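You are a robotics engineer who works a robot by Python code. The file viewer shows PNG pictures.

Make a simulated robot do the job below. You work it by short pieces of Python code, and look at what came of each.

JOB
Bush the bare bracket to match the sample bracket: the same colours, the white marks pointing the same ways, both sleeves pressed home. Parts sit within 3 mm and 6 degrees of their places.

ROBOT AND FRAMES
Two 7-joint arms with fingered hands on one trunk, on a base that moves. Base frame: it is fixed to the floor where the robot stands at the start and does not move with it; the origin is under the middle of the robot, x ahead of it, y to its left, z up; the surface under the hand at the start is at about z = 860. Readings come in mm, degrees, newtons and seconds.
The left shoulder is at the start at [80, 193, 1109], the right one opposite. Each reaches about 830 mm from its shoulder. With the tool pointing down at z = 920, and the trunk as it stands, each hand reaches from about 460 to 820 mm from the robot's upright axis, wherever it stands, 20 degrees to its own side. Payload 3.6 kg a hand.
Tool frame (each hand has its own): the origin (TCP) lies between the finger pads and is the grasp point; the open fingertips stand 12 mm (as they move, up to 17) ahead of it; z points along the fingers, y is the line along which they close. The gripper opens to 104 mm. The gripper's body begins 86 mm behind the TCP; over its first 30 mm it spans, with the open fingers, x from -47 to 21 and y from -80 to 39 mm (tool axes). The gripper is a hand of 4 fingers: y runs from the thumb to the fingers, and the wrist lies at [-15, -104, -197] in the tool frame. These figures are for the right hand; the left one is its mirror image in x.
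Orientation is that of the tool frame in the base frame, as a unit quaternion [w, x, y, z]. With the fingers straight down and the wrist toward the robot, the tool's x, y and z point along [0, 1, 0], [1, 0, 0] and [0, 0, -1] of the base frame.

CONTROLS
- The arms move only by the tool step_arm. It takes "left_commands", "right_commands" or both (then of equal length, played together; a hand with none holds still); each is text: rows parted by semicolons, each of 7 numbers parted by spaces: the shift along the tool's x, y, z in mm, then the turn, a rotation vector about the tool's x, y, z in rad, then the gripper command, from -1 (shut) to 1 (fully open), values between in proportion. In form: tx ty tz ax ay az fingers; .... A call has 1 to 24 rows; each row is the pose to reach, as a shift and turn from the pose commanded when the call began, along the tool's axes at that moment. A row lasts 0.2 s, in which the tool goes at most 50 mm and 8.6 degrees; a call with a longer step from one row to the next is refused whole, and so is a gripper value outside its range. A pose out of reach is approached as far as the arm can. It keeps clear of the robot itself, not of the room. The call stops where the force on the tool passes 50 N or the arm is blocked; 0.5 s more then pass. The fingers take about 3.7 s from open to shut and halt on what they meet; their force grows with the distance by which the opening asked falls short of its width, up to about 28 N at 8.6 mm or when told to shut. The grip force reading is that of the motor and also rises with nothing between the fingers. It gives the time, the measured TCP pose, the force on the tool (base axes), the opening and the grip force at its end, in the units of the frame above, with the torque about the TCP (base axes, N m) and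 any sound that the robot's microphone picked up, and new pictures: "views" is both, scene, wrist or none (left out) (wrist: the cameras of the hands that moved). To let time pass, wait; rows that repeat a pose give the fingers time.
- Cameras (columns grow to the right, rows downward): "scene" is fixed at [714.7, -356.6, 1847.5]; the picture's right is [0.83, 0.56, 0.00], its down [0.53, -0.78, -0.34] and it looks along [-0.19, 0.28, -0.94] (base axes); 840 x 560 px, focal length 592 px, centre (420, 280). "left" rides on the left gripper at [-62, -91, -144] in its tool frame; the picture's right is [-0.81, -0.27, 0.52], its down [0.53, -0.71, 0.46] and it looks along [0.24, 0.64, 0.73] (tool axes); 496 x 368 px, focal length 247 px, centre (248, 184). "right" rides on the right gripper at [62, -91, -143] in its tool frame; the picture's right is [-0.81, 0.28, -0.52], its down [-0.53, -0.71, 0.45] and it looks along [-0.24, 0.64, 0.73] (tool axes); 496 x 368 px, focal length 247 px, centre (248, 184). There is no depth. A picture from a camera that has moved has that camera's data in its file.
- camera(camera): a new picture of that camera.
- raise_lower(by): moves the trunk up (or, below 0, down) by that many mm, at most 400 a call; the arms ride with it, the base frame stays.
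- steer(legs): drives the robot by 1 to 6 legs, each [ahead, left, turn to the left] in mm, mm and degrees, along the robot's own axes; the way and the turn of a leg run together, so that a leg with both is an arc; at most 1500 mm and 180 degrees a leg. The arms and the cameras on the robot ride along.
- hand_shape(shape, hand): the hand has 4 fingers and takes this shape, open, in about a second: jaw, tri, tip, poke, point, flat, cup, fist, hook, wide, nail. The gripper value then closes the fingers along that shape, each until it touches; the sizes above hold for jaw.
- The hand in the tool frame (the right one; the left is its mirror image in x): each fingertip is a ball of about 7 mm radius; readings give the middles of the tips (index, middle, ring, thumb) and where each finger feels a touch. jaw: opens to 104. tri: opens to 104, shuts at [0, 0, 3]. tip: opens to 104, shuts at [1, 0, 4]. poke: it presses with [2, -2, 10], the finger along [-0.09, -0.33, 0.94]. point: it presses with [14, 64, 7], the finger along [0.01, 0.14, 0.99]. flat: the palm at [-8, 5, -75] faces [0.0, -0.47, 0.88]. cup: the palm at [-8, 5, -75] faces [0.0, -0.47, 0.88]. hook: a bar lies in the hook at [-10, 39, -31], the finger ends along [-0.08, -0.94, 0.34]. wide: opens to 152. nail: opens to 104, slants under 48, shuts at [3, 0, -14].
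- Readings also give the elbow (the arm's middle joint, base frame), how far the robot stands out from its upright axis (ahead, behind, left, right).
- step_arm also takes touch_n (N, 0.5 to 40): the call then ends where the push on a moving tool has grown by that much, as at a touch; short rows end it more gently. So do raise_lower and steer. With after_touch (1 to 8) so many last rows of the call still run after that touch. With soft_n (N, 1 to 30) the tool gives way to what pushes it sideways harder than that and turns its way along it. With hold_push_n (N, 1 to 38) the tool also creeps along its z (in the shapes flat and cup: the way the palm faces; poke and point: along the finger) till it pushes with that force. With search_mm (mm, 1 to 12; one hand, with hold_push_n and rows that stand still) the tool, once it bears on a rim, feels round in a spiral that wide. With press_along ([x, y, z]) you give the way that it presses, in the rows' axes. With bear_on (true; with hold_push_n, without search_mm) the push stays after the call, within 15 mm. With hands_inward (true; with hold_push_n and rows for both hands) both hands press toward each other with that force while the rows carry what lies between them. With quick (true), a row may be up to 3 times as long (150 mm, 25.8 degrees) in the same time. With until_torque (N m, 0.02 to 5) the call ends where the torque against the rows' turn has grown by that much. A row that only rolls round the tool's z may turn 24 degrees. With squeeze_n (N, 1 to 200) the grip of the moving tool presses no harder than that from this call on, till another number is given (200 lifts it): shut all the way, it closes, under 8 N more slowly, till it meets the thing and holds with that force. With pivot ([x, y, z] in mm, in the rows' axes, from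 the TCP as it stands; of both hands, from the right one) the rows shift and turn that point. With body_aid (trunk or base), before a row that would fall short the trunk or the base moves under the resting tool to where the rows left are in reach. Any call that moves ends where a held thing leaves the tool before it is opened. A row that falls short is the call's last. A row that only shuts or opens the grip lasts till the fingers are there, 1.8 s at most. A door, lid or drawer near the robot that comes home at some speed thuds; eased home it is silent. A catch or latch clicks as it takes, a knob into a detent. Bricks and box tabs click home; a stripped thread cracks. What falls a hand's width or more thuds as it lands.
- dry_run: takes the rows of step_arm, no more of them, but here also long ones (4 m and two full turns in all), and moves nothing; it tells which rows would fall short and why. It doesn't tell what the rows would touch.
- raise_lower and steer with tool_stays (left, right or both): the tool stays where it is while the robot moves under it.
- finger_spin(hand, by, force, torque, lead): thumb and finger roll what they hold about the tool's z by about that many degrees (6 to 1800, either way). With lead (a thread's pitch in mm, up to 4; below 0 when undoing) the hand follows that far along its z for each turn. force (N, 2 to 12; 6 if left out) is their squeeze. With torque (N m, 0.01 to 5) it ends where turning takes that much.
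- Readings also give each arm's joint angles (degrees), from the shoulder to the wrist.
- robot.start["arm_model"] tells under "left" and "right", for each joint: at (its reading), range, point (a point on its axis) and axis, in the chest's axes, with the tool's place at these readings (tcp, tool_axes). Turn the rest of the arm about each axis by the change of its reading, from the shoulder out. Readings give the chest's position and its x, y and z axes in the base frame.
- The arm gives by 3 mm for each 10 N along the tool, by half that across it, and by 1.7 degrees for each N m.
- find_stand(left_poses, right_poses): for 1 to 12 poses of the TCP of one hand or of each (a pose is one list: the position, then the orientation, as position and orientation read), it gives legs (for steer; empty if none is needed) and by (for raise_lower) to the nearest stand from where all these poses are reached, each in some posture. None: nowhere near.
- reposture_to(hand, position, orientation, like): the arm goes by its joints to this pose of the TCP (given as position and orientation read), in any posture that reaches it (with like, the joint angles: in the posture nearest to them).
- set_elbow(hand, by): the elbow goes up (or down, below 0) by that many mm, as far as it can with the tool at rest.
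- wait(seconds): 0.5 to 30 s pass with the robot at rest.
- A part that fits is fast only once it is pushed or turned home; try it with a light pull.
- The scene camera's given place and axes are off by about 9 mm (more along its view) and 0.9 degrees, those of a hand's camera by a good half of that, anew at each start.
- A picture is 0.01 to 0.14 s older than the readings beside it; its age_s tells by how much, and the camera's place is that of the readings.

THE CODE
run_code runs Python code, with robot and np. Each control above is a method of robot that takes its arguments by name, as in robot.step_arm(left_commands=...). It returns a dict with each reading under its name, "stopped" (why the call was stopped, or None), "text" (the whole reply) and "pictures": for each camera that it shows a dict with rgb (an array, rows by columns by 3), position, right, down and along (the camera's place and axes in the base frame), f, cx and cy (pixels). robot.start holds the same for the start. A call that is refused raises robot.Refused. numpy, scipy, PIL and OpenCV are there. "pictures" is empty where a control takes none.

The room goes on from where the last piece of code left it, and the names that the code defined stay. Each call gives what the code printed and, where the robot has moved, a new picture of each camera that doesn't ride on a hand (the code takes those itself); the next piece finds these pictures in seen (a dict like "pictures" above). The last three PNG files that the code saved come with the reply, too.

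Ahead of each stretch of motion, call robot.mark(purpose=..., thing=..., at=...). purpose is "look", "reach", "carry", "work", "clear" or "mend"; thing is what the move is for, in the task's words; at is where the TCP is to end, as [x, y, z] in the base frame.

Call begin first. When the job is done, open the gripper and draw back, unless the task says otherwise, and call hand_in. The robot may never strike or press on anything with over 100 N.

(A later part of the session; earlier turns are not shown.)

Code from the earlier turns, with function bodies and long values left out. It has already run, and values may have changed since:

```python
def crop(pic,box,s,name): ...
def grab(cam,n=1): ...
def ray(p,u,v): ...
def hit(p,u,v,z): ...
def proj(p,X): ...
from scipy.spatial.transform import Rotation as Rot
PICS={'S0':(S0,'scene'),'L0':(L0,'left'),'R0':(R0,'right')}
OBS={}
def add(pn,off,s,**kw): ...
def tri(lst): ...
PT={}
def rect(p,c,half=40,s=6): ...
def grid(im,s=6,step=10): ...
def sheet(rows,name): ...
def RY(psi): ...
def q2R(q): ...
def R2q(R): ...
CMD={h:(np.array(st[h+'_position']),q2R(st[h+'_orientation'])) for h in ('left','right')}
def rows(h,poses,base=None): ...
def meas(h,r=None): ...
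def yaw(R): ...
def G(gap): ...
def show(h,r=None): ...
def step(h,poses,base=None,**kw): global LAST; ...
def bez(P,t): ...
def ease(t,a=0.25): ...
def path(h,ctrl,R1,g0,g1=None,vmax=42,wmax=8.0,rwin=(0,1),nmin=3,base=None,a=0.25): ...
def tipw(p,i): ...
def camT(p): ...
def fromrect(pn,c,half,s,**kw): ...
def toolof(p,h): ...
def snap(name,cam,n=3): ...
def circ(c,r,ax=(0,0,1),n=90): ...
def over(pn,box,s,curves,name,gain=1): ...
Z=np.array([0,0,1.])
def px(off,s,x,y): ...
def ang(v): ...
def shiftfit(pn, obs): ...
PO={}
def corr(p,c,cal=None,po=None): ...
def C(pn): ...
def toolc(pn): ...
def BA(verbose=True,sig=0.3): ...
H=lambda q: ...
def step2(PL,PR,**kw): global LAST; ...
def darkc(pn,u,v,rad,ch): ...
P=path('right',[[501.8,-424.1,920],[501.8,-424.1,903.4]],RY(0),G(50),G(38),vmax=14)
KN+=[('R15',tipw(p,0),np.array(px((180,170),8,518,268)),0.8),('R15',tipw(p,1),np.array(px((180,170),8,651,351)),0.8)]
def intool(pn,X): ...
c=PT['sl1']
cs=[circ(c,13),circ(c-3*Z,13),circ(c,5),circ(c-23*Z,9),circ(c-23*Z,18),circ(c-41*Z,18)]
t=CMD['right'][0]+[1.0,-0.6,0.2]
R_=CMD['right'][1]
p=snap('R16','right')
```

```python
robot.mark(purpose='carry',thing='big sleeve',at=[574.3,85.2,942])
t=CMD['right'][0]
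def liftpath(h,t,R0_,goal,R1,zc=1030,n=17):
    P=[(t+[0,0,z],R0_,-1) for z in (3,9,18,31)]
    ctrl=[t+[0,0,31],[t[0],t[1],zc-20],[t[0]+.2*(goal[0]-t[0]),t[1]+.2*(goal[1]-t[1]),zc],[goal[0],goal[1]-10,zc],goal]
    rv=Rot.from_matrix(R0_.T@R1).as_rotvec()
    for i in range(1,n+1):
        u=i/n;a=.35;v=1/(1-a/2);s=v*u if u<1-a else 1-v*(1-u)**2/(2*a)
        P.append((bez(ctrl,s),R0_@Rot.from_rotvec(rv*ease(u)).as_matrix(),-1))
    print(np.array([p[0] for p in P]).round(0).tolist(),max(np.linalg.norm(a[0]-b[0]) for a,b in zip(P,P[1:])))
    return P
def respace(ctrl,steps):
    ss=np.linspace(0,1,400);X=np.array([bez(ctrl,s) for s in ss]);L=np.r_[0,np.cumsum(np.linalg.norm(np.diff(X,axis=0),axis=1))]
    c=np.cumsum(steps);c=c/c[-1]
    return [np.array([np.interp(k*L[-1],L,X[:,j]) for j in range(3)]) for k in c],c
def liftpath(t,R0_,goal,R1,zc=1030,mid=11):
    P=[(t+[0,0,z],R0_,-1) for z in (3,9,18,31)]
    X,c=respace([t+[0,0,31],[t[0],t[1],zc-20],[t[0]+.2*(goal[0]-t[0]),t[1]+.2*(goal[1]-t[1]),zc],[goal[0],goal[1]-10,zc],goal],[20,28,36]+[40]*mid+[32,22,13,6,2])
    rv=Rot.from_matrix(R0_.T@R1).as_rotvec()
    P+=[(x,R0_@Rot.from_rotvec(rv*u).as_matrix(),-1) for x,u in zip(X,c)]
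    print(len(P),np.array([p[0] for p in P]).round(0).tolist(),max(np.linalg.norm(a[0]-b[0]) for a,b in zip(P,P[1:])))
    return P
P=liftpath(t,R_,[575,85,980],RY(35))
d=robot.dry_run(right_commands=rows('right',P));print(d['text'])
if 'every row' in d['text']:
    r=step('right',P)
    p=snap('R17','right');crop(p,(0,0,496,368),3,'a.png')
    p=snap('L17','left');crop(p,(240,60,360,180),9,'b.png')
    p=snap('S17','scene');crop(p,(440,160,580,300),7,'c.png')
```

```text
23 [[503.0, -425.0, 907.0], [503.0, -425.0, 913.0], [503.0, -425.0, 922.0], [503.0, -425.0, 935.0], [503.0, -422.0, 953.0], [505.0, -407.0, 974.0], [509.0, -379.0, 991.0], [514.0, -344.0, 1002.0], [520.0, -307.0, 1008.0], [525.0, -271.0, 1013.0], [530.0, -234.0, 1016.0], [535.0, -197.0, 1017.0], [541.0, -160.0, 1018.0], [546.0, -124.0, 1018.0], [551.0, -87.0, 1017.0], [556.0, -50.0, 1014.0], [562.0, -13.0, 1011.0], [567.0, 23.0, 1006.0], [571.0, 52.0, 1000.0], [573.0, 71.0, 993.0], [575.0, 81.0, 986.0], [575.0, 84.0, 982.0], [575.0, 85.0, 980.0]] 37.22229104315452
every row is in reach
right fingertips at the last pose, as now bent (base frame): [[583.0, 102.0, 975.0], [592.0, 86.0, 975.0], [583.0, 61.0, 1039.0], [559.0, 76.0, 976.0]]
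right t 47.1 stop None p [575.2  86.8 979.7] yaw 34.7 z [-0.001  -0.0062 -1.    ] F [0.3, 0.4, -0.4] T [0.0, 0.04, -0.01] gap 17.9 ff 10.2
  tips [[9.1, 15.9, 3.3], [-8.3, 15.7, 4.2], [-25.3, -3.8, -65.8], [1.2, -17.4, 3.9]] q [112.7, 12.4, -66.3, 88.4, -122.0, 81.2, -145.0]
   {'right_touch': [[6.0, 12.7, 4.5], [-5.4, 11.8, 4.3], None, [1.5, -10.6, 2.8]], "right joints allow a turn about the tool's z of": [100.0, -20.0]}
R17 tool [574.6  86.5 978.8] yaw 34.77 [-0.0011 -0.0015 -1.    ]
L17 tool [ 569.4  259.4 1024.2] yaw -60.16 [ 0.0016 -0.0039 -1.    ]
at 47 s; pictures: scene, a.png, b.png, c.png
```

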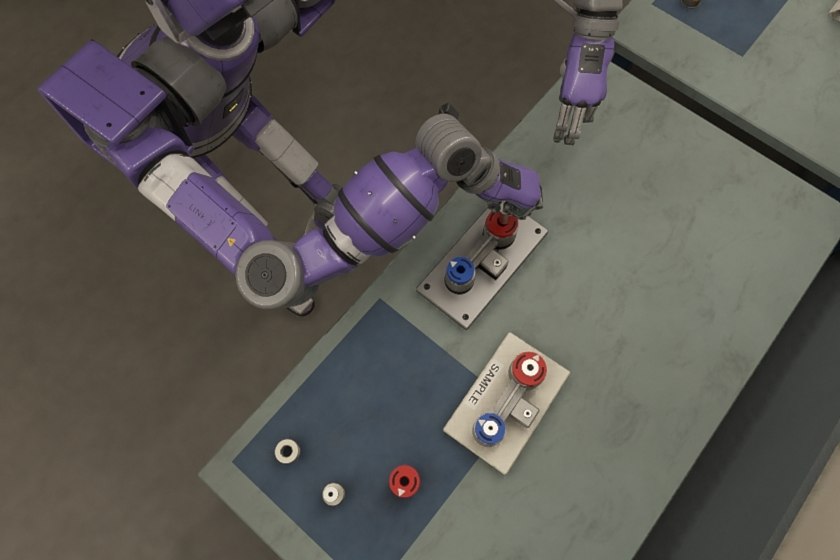

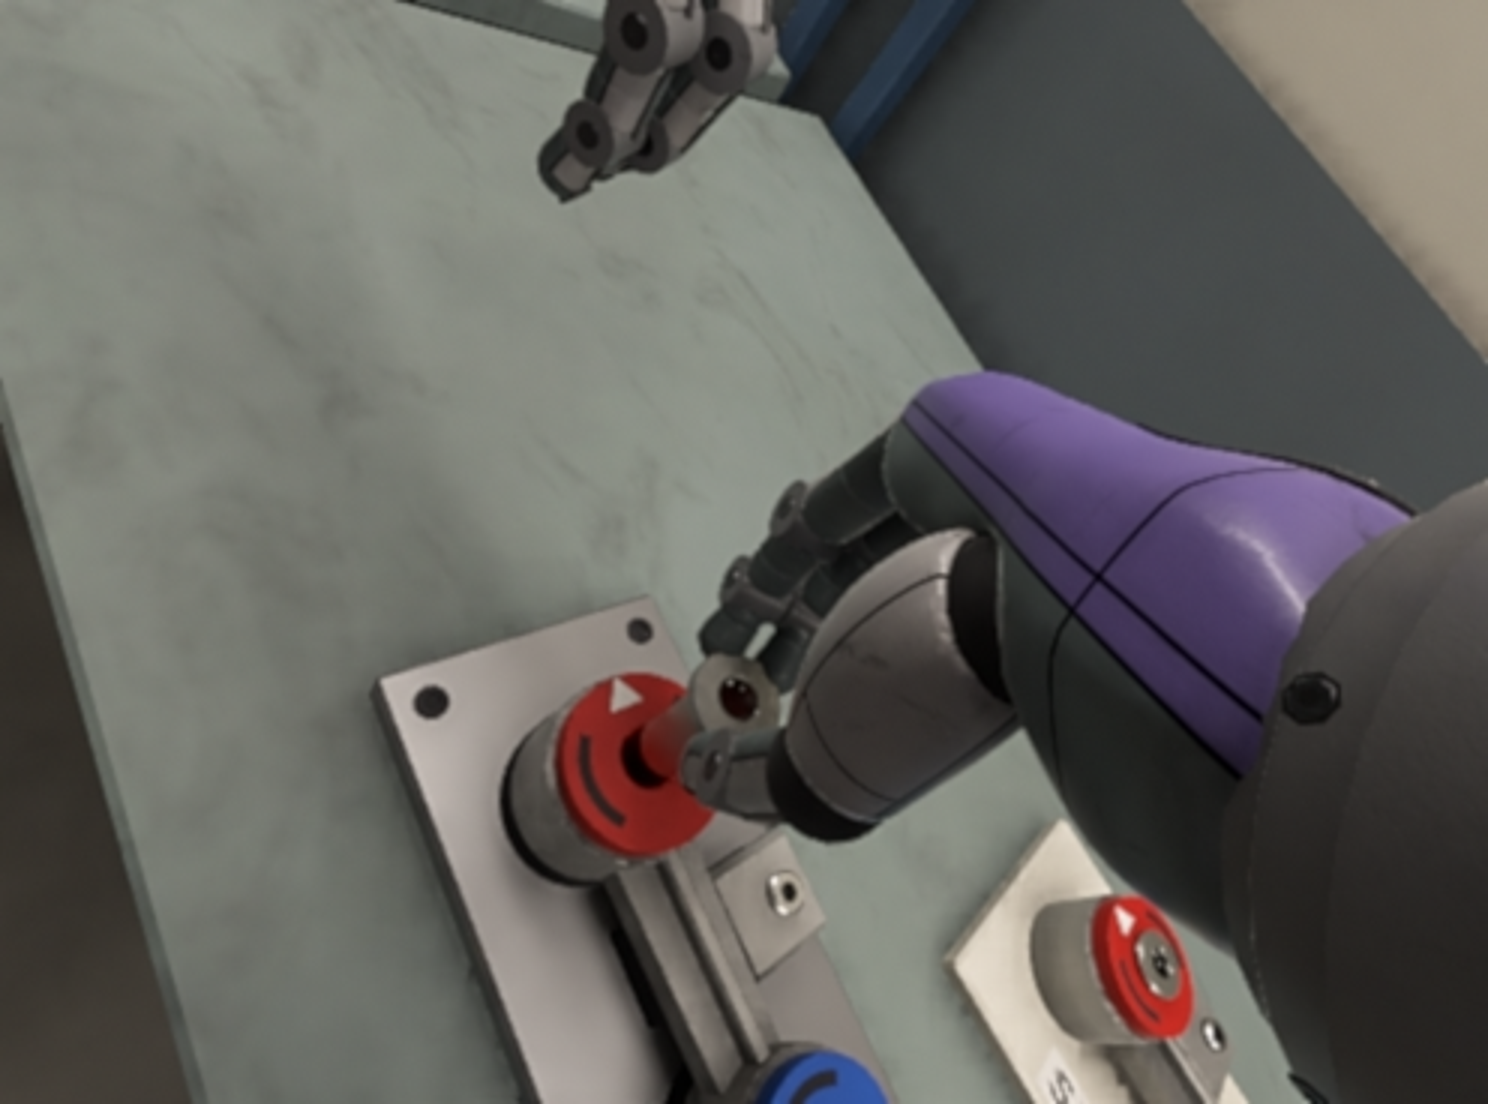

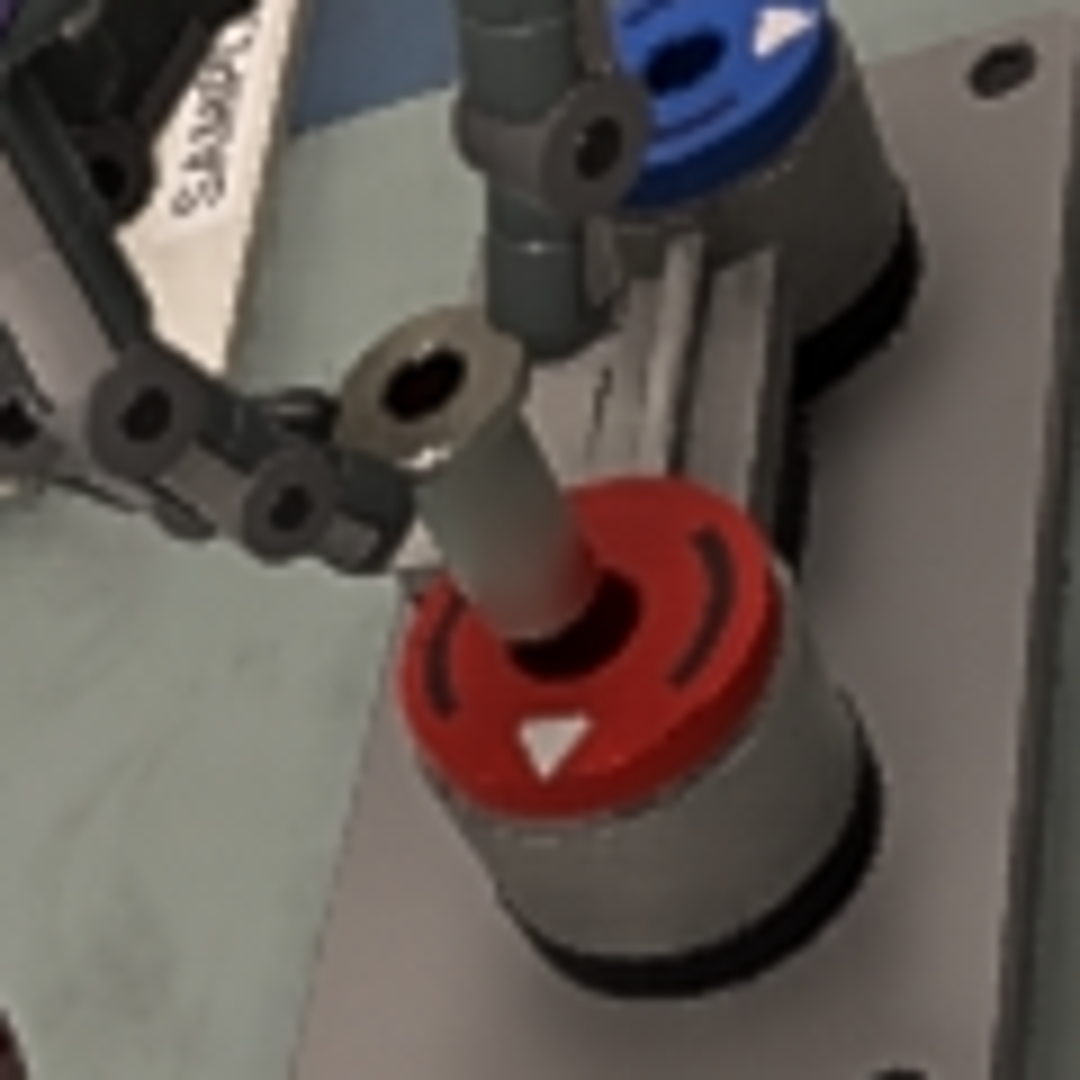

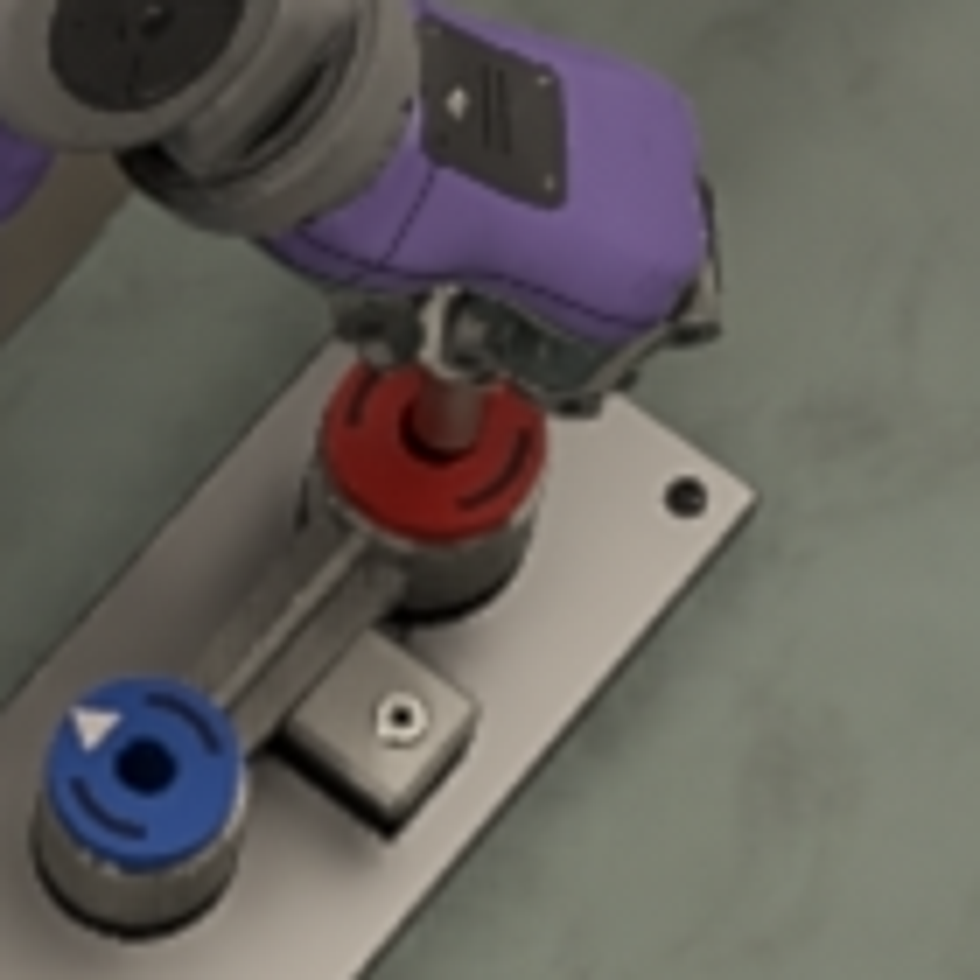

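```python
add('R17',(0,0),3,sNL=(431,701),sFL=(640,630),bolt=(789,891),cNL=(948,960),sred=(1161,962),T1=(737,697))
add('L17',(240,60),9,sNR=(1001,70),Bb=(685,62),T1=(424,383))
for k in ('sNL','sFL','mat','Rb'): OBS[('L17',k)]=OBS[('L14',k)]+(OBS[('L17','sNR')]-OBS[('L14','sNR')])
BA(('T1','Rb','Bb','sl2','big'))
print(toolc('R17')[0],intool('R17',PT['T1']))
def three(cs,views,name,gain=1.4):
    ims=[]
    for pn,cen,half in views:
        u,v=proj(C(pn),cen).round().astype(int);ims.append(over(pn,(u-half,v-half,u+half,v+half),600/(2*half),cs,None,gain))
    sheet([ims],name)
c=PT['T1'];b=PT['Rb']
cs=[circ(c,13,n=40),circ(c-42*Z,8.5,n=40),circ(b,9.5,n=40)]
three(cs,[('R17',b+15*Z,30),('L17',b+20*Z,25),('S17',b,15)],'a.png')
```

```text
scene [ 2.76 -0.    0.08  0.12 -0.53 -0.68] [3.14 3.03 1.58 0.17 0.17 0.1 ]
left [ 0.28 -3.05 12.16  0.26  0.32 -0.39] [0.5  0.48 0.83 0.11 0.11 0.1 ]
right [ 0.13 -3.46 -8.88  0.41  0.43  0.14] [0.65 0.66 1.08 0.15 0.14 0.11]
L0 [ 0.17  0.39  0.48 -0.02  0.01  0.1 ]
L1 [ 0.25  0.65 -0.5  -0.12 -0.04 -0.14]
L10 [-0.37  0.73  0.94  0.02  0.04  0.02]
L14 [-0.38 -0.22 -0.25 -0.02 -0.02 -0.02]
L17 [-0.43  0.35 -0.29 -0.   -0.05 -0.04]
L2 [ 0.61  0.65 -0.13 -0.04  0.02 -0.02]
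L4 [ 0.52 -1.01 -0.01  0.11  0.09  0.04]
R0 [ 0.41 -0.43 -0.23  0.13 -0.02 -0.1 ]
R14 [-0.29  0.38 -0.1  -0.06  0.01  0.13]
R15 [ 0.34 -0.17  0.03  0.01  0.02 -0.  ]
R17 [ 1.07 -0.35  0.28 -0.    0.11 -0.  ]
Bb [565.2 -29.  927. ] [0.6 0.6 0.9]
Rb [574.2  85.1 927.3] [0.6 0.6 0.9]
T1 [576.3  87.1 977.7] [0.6 0.5 0.9]
big [574.5  85.6 915.5] [0.7 0.6 1.1]
sl2 [ 602.8 -433.6  900.2] [1.1 0.9 1.3]
rms 0.23942054973443966 [(('L1', 'sFL'), array([0.2, 0.9])), (('R14', 'cNR'), array([ 0.2, -0.6])), (('R14', 'cFR'), array([-0. ,  0.7])), (('L14', 'cFL'), array([-0.1,  0.9])), (('R17', 'cNL'), array([1.5, 0.2]))]
known [array([-0.1, -1.2]), array([0.7, 0. ]), array([-0.3, -0.3]), array([-0.5, -0.2]), array([-1.9,  0.5]), array([0.2, 0.8]), array([-0.5, -1. ]), array([ 0.3, -0. ])]
[575.88639809  86.10563092 979.53087044] [0.56131163 0.94249233 1.86560153]
at 47 s; pictures: a.png
```

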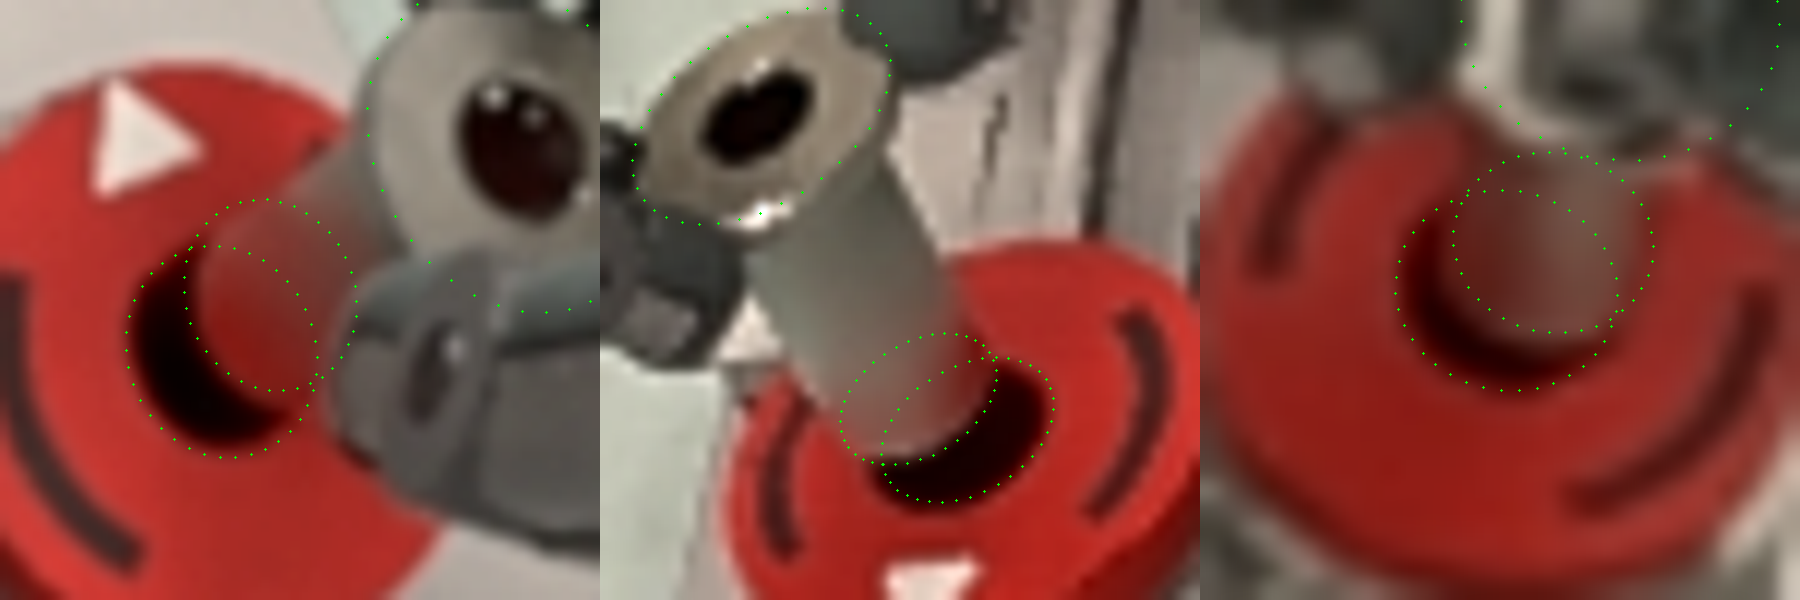

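```python
m=c-42*Z
tip=tri([(C('R17'),proj(C('R17'),m)+[.8,1.8]),(C('L17'),proj(C('L17'),m)+[.4,-1.0]),(C('S17'),proj(C('S17'),m)+[-.75,.75])])
off=b-tip;print(tip,b,off)
if np.linalg.norm(off[:2])<4:
    t=CMD['right'][0]+[off[0],off[1],0];R_=CMD['right'][1]
    P=[(np.array([t[0],t[1],z]),R_,-1) for z in (978,975,972,969,966,962,957,952,947,943,941)]
    r=step('right',P,touch_n=4)
    if r['stopped']: CMD['right']=(np.array([t[0],t[1],r['right_position'][2]]),R_)
    p=snap('R18','right');over('R18',(160,180,300,320),7,[],'a.png',1.3)
    p=snap('L18','left');over('L18',(240,60,360,180),8,[],'b.png',1.3)
```

```text
[576.09747338  85.34595054 935.48369589] [574.19308722  85.05043211 927.26156508] [-1.90438616 -0.29551843 -8.2221308 ]
right t 48.9 stop stopped in row 7 (right hand): the force on the tool changed by as much as was asked; the commanded pose now lies on the row's line, as far along as the tool got p [572.4  85.6 968.4] yaw 34.7 z [-0.0001 -0.0045 -1.    ] F [0.0, -0.3, 0.7] T [0.0, -0.05, 0.03] gap 17.9 ff 10.2
  tips [[9.1, 15.9, 3.3], [-8.3, 15.7, 4.2], [-25.3, -3.8, -65.8], [1.2, -17.4, 3.9]] q [111.6, 13.0, -67.1, 89.6, -122.9, 80.3, -144.3]
   {'right_touch': [[6.1, 12.0, 4.0], [-6.0, 11.4, 3.7], None, [1.7, -12.7, 2.9]], "right joints allow a turn about the tool's z of": [100.0, -20.0], 'heard': 'snap', 'stopped in row 7 (right hand)': "the force on the tool changed by as much as was asked; the commanded pose now lies on the row's line, as far along as the tool got"}
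R18 tool [572.5  86.4 969.1] yaw 34.90 [ 0.0018 -0.0015 -1.    ]
L18 tool [ 569.3  259.5 1024.2] yaw -60.15 [ 0.0016 -0.0038 -1.    ]
at 49 s; pictures: scene, a.png, b.png
```

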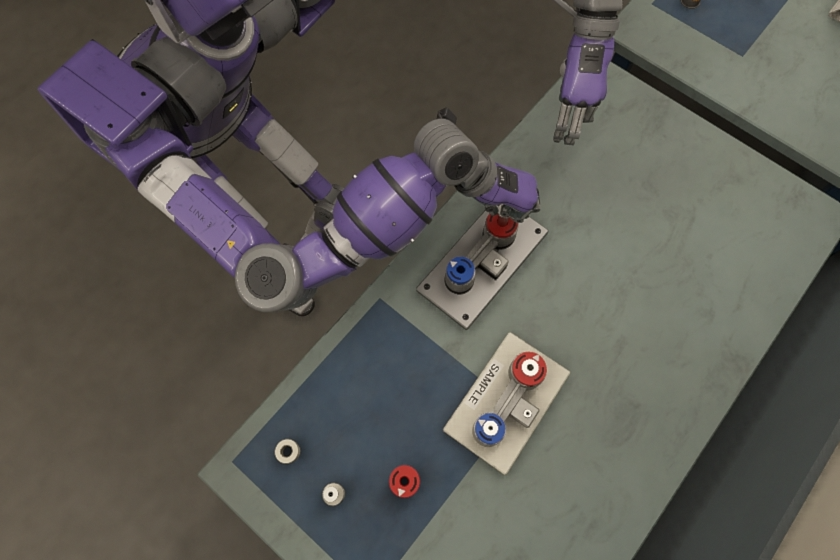

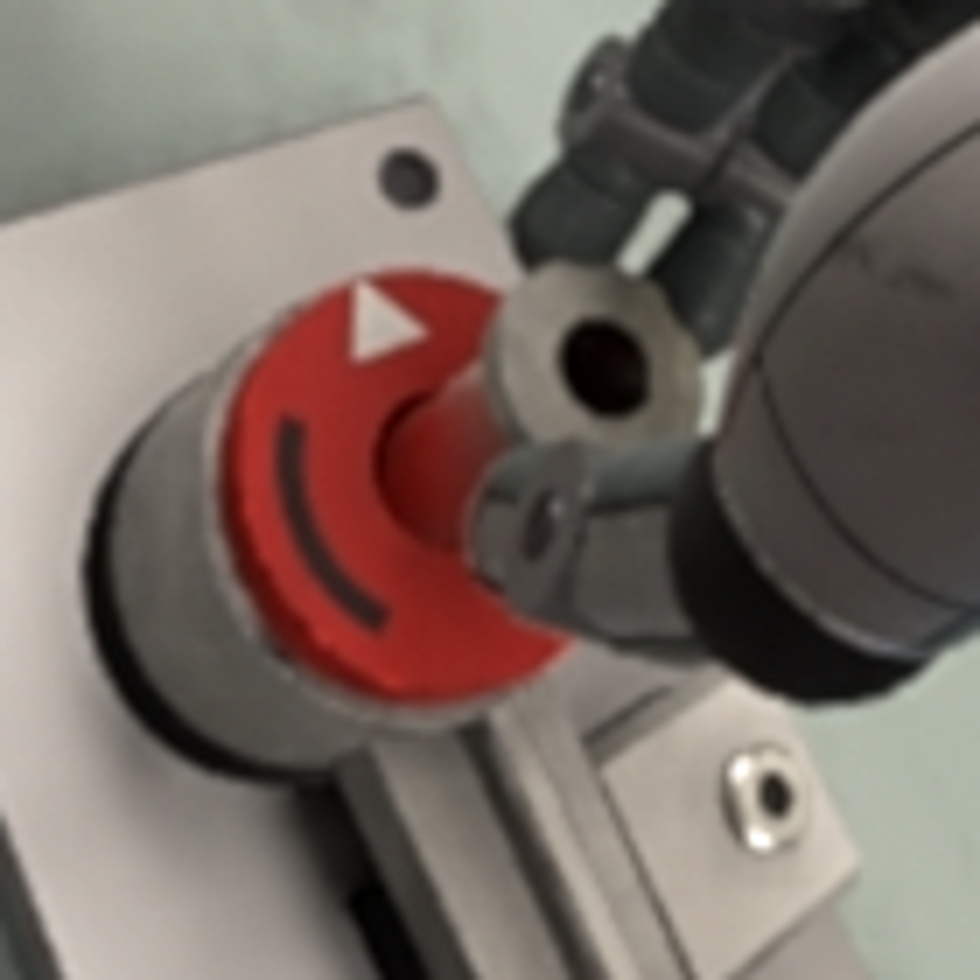

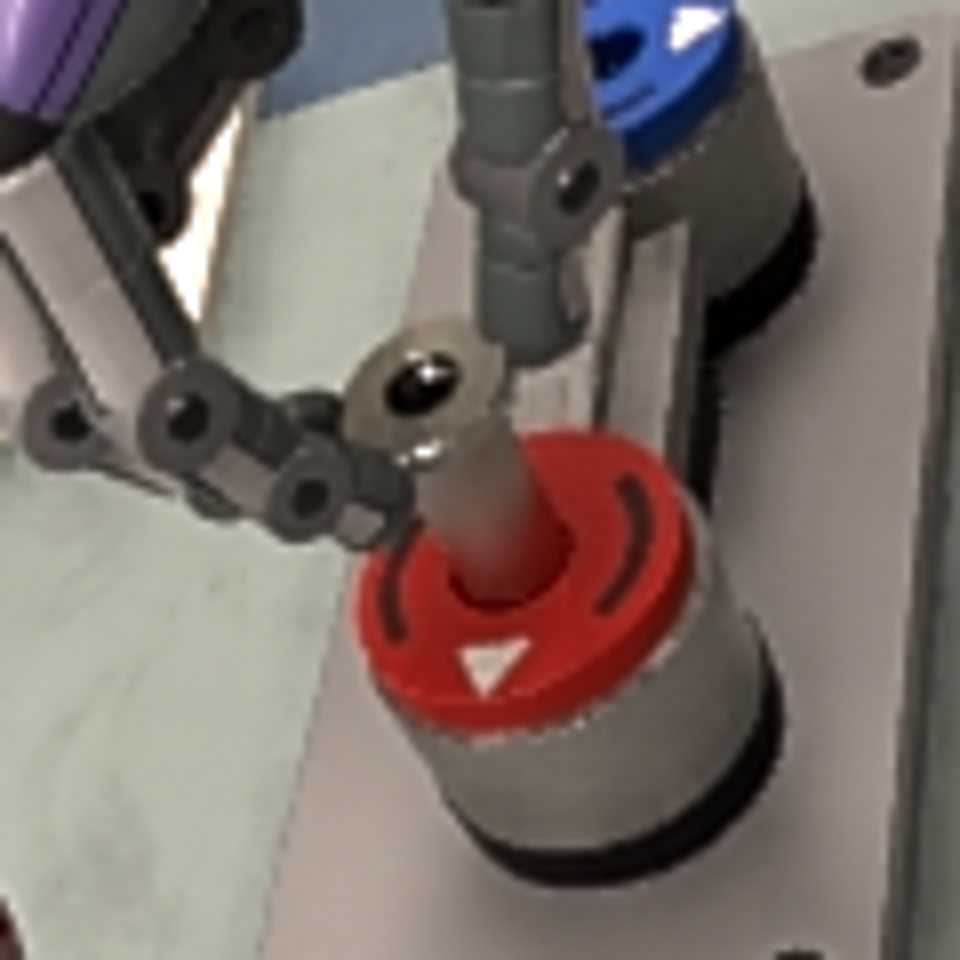

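```python
p=snap('S18','scene',5)
PO['L18']=PO['L17']
A=[over(pn,(275,100,335,160),10,[],None,g) for pn,g in (('L17',1.6),('L18',1.6))]
B=[over(pn,(482,202,522,242),15,[],None,1.8) for pn in ('S17','S18')]
sheet([A,B],'a.png')
over('R18',(200,220,250,270),18,[],'b.png',1.8)
```

```text
at 49 s; pictures: a.png, b.png
```

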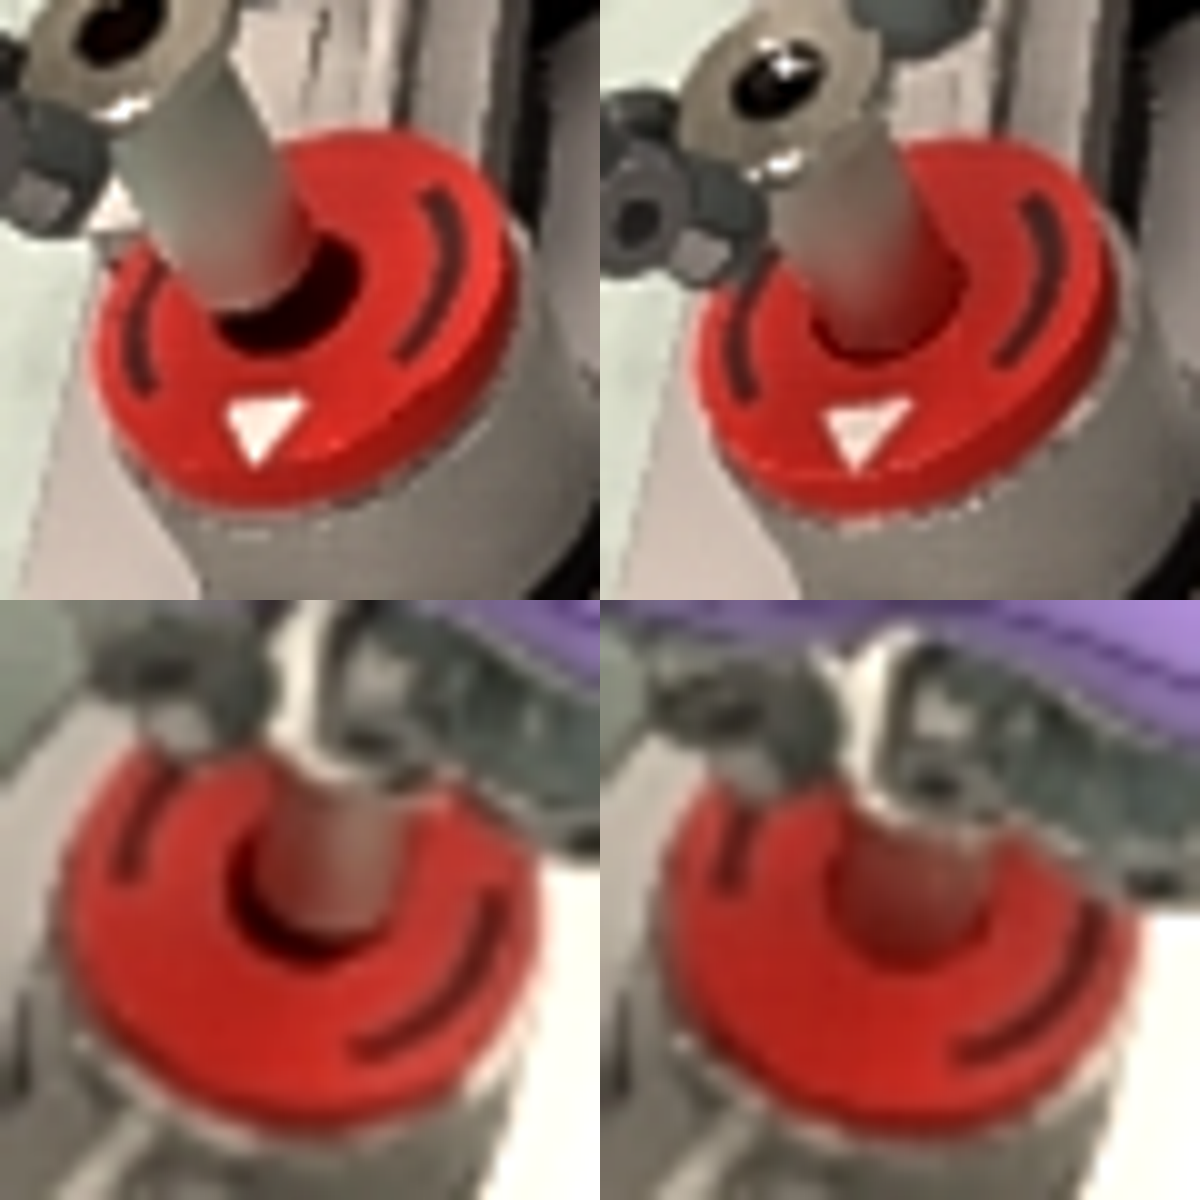

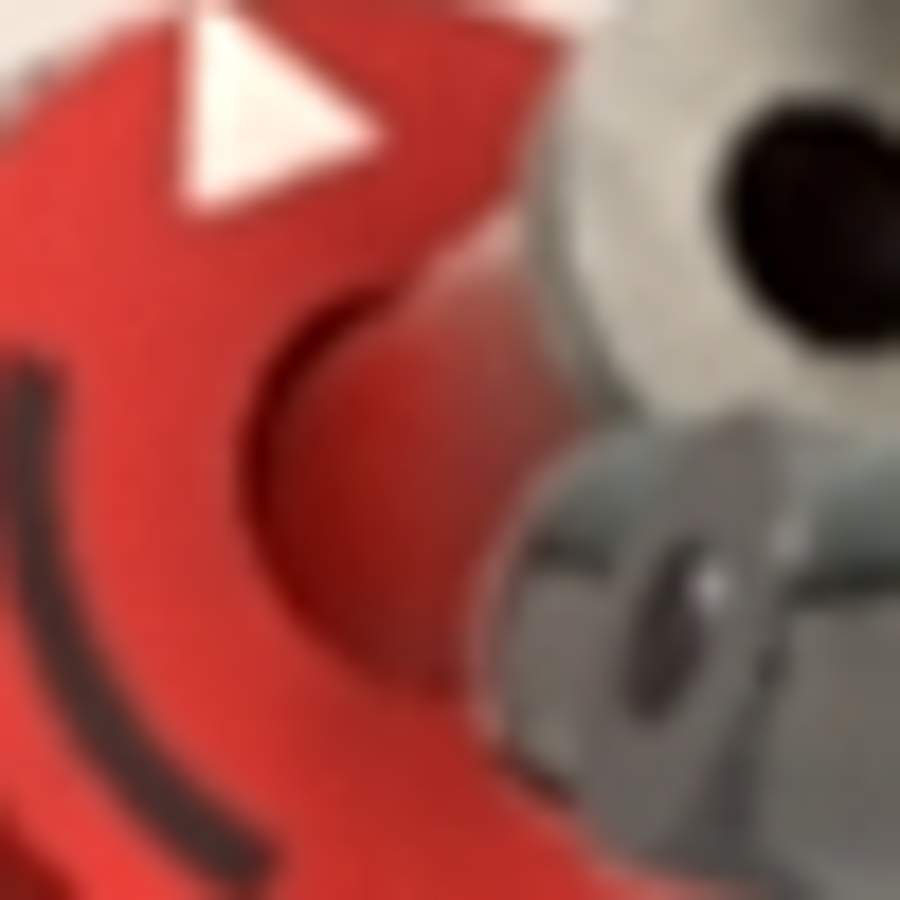

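```python
z0=CMD['right'][0][2]
t=CMD['right'][0]+[0.4,0.8,0]
P=[(np.array([t[0],t[1],z]),R_,-1) for z in (z0+0.7,z0-1,965,961,957,952,947,943,940)]
r=step('right',P,touch_n=5)
if r['stopped']: CMD['right']=(np.array([t[0],t[1],r['right_position'][2]]),R_)
p=snap('R19','right');over('R19',(160,180,300,320),7,[],'a.png',1.3)
p=snap('L19','left');over('L19',(240,60,360,180),8,[],'b.png',1.3)
```

```text
right t 51.0 stop None p [574.   84.5 938.8] yaw 34.7 z [-0.0001 -0.0045 -1.    ] F [0.2, 0.3, 1.7] T [0.03, -0.03, 0.01] gap 17.9 ff 10.2
  tips [[9.1, 15.9, 3.3], [-8.3, 15.7, 4.2], [-25.3, -3.8, -65.8], [1.1, -17.0, 3.0]] q [108.9, 13.7, -68.9, 90.1, -125.2, 77.6, -143.8]
   {'right_touch': [[6.7, 13.4, 5.8], [-6.3, 10.4, 4.3], None, [1.2, -12.3, 3.2]], "right joints allow a turn about the tool's z of": [100.0, -20.0]}
R19 tool [573.7  84.8 939.1] yaw 34.77 [ 0.0021 -0.0015 -1.    ]
L19 tool [ 569.2  259.4 1024.4] yaw -60.15 [ 0.0018 -0.0038 -1.    ]
at 51 s; pictures: scene, a.png, b.png
```

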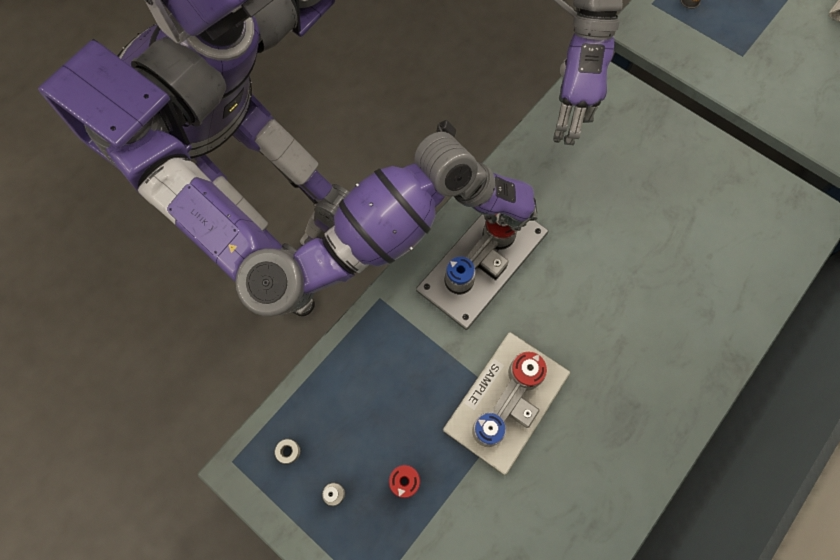

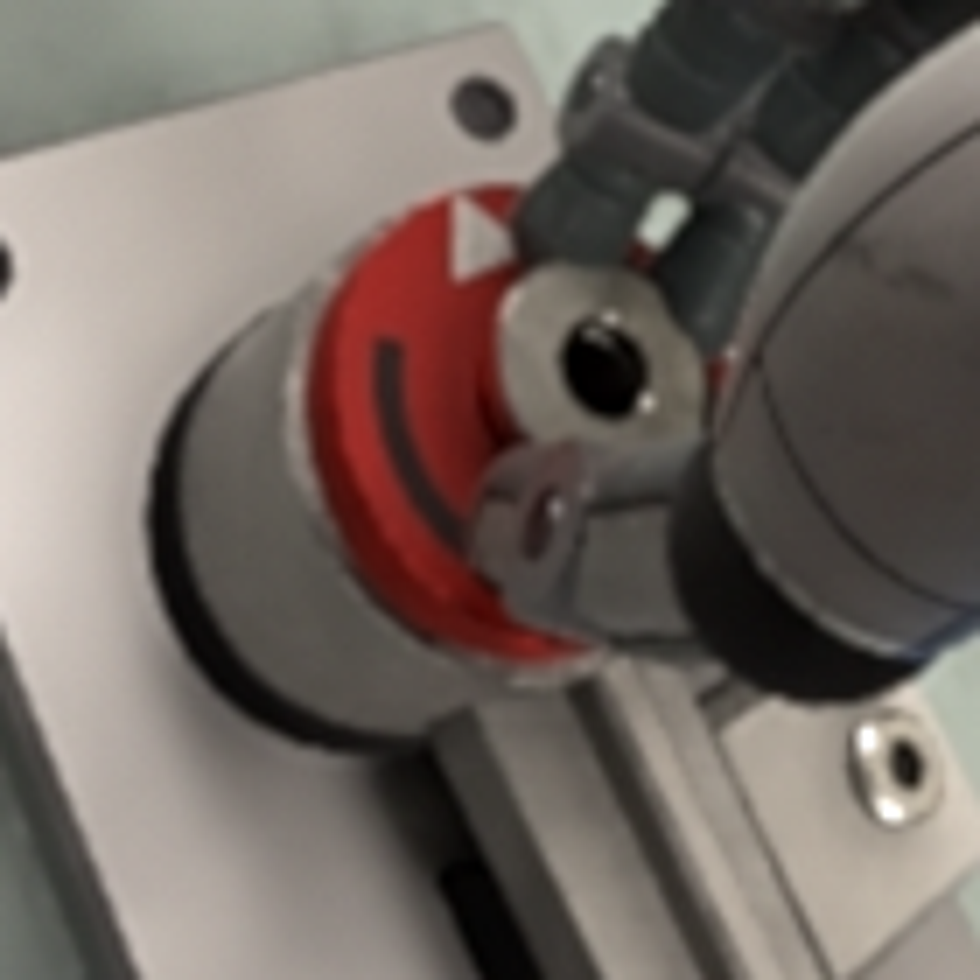

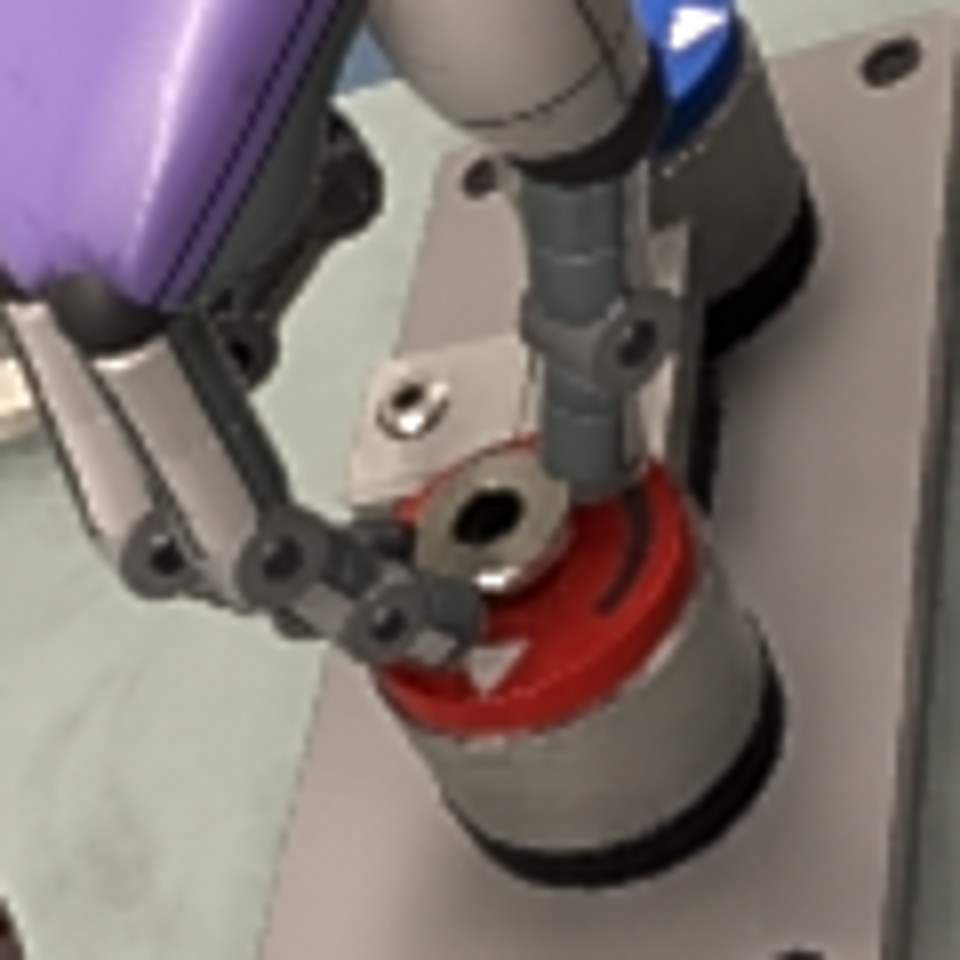

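```python
t=CMD['right'][0].copy()
robot.mark(purpose='reach',thing='top of the big sleeve',at=[574,85,952])
P=[(t+[0,0,.5],R_,G(26)),(t+[0,0,1],R_,G(33)),(t+[0,0,1.3],R_,G(33)),(t+[0,0,3],R_,G(33)),(t+[0,0,8],R_,G(33)),(t+[0,0,13],R_,G(30)),(t+[0,0,14],R_,G(20)),(t+[0,0,14],R_,-1)]
r=step('right',P)
p=snap('R20','right');over('R20',(160,180,300,320),7,[],'a.png',1.3)
p=snap('L20','left');over('L20',(240,60,360,180),8,[],'b.png',1.3)
```

```text
right t 55.1 stop None p [572.5  85.  954. ] yaw 34.7 z [-0.001  -0.0062 -1.    ] F [0.4, 0.2, -0.1] T [0.01, 0.02, 0.03] gap 0.2 ff 3.1
  tips [[9.0, 2.0, 4.1], [-9.0, 2.8, 4.4], [-24.1, -7.5, -56.3], [0.7, -4.9, 3.4]] q [110.3, 13.5, -68.3, 90.1, -124.0, 78.9, -143.8]
   {"right joints allow a turn about the tool's z of": [100.0, -20.0]}
R20 tool [572.2  86.6 951.8] yaw 34.81 [ 0.0021 -0.0026 -1.    ]
L20 tool [ 569.3  259.4 1024.2] yaw -60.15 [ 0.0017 -0.0038 -1.    ]
at 55 s; pictures: scene, a.png, b.png
```

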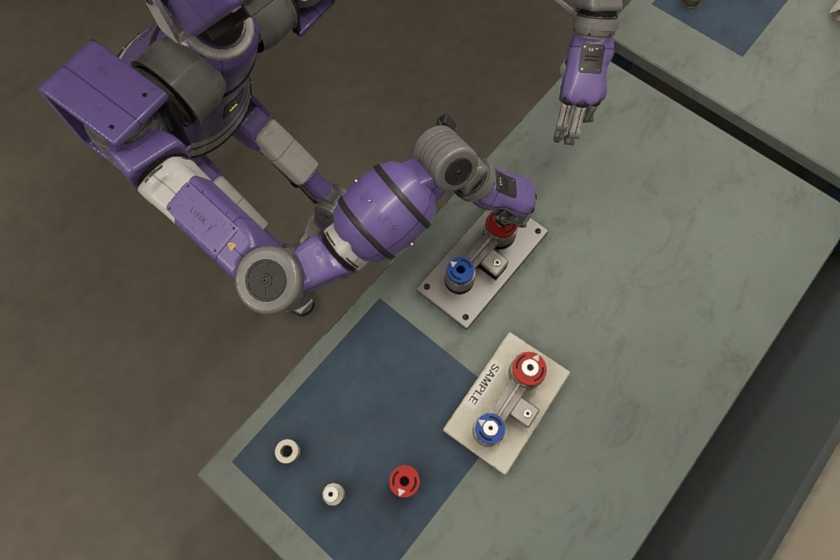

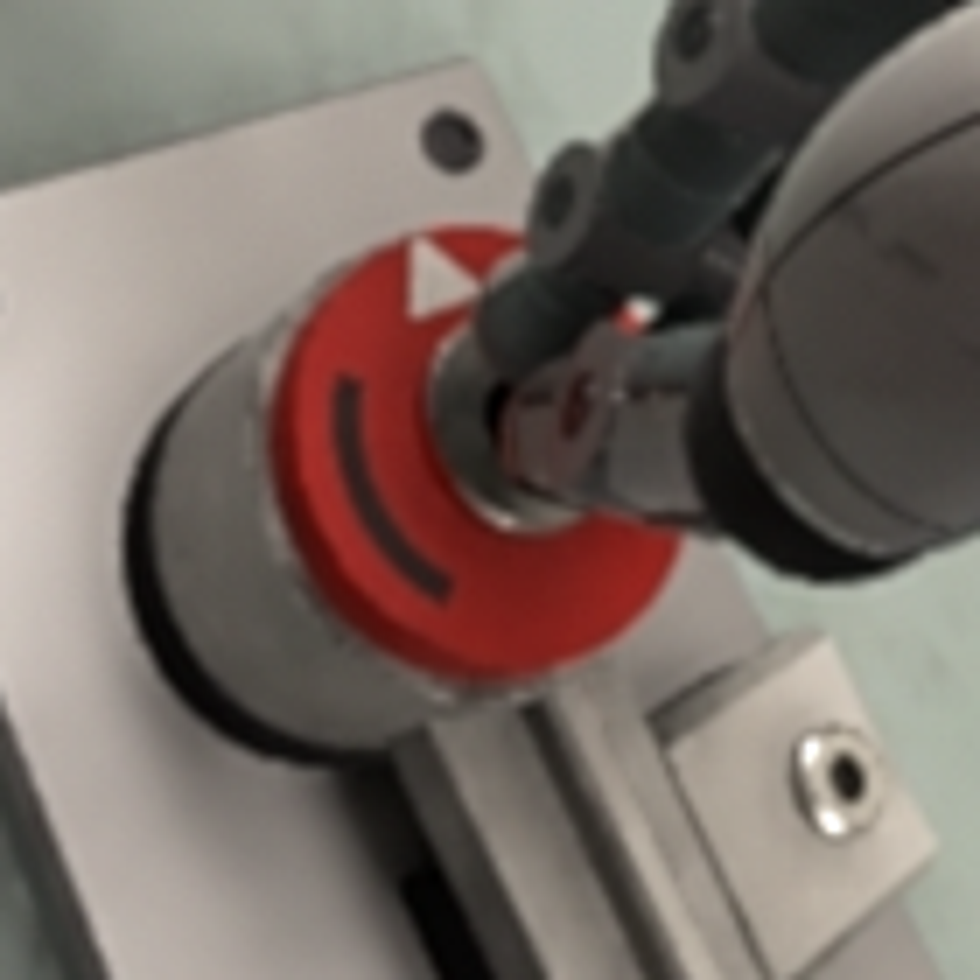

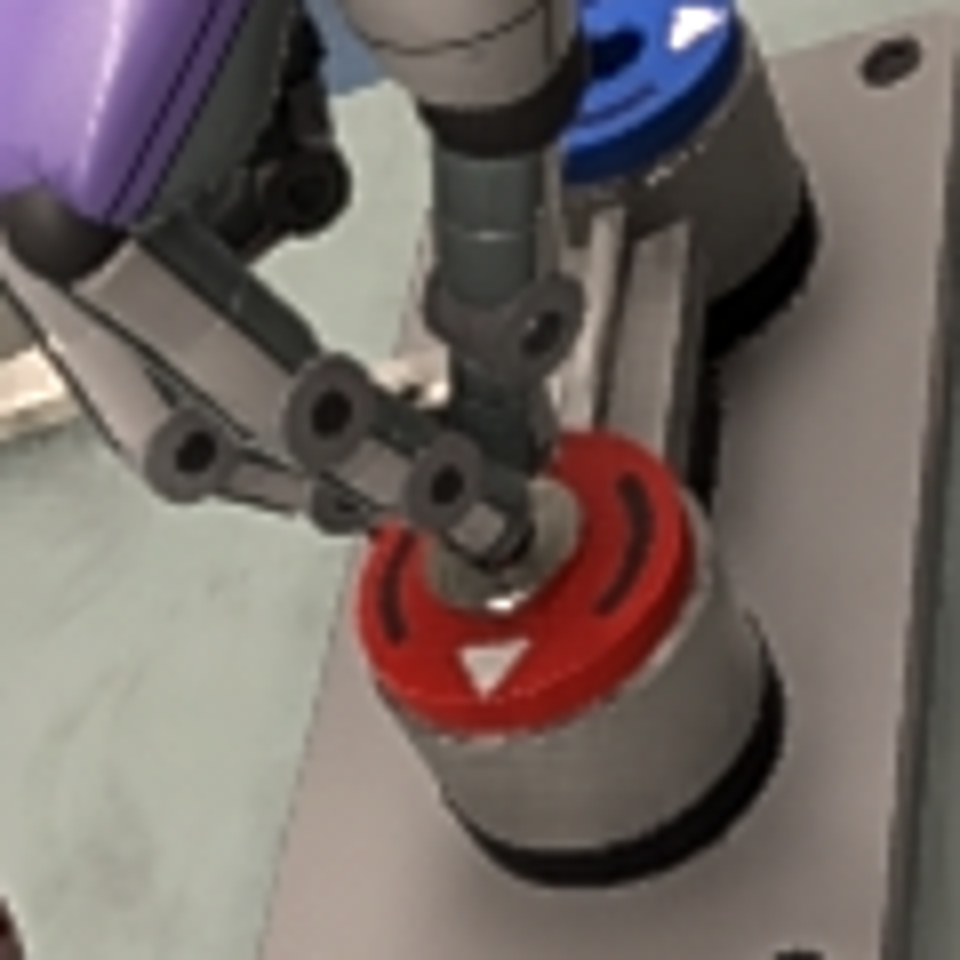

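```python
robot.mark(purpose='work',thing='big sleeve',at=[574,85,940])
t=CMD['right'][0]+[0.8,0,0]
P=[(np.array([t[0],t[1],z]),R_,-1) for z in (950,947,945,943,941,939)]
r=step('right',P,touch_n=2.5)
CMD['right']=(np.array([t[0],t[1],r['right_position'][2]]),R_)
p=snap('L21','left')
r=step('right',[(CMD['right'][0],R_,-1)]*9,hold_push_n=25)
p=snap('R22','right');over('R22',(160,180,300,320),7,[],'a.png',1.3)
p=snap('L22','left')
sheet([[over(pn,(275,100,335,160),10,[],None,1.5) for pn in ('L20','L21','L22')]],'b.png')
```

```text
right t 56.8 stop stopped in row 6 (right hand): the force on the tool changed by as much as was asked; the commanded pose now lies on the row's line, as far along as the tool got p [574.2  84.9 944.2] yaw 34.7 z [-0.001  -0.0062 -1.    ] F [-0.7, -0.2, 0.4] T [0.0, 0.04, 0.03] gap 0.2 ff 10.2
  tips [[8.6, 3.1, 3.9], [-8.8, 1.2, 3.3], [-24.8, -4.9, -64.4], [0.3, -3.7, 3.0]] q [109.5, 13.7, -68.9, 90.0, -124.6, 78.0, -143.9]
   {"right joints allow a turn about the tool's z of": [100.0, -20.0], 'heard': 'snap', 'stopped in row 6 (right hand)': "the force on the tool changed by as much as was asked; the commanded pose now lies on the row's line, as far along as the tool got"}
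L21 tool [ 569.3  259.4 1024.2] yaw -60.15 [ 0.0017 -0.0038 -1.    ]
right t 59.4 stop None p [572.9  84.8 942.9] yaw 35.0 z [ 0.01    0.0106 -0.9999] F [-4.0, -3.4, 25.6] T [-0.11, 0.2, 0.02] gap 0.2 ff 9.9
  tips [[9.5, 1.7, 4.1], [-8.8, 1.2, 3.3], [-25.7, -4.0, -65.3], [-0.6, -3.9, 1.9]] q [109.0, 14.1, -68.9, 90.1, -124.8, 76.8, -144.1]
   {'left_mean force': [0.16, 0.03, -0.01], 'right_mean force': [-2.0, -1.81, 20.9], 'right_touch': [None, None, None, [2.3, -5.8, 9.1]], "right joints allow a turn about the tool's z of": [110.0, -20.0]}
R22 tool [573.6  85.6 941.8] yaw 35.11 [ 0.0074  0.0112 -0.9999]
L22 tool [ 566.3  259.7 1025.9] yaw -60.04 [ 0.0041 -0.0021 -1.    ]
at 59 s; pictures: scene, a.png, b.png
```

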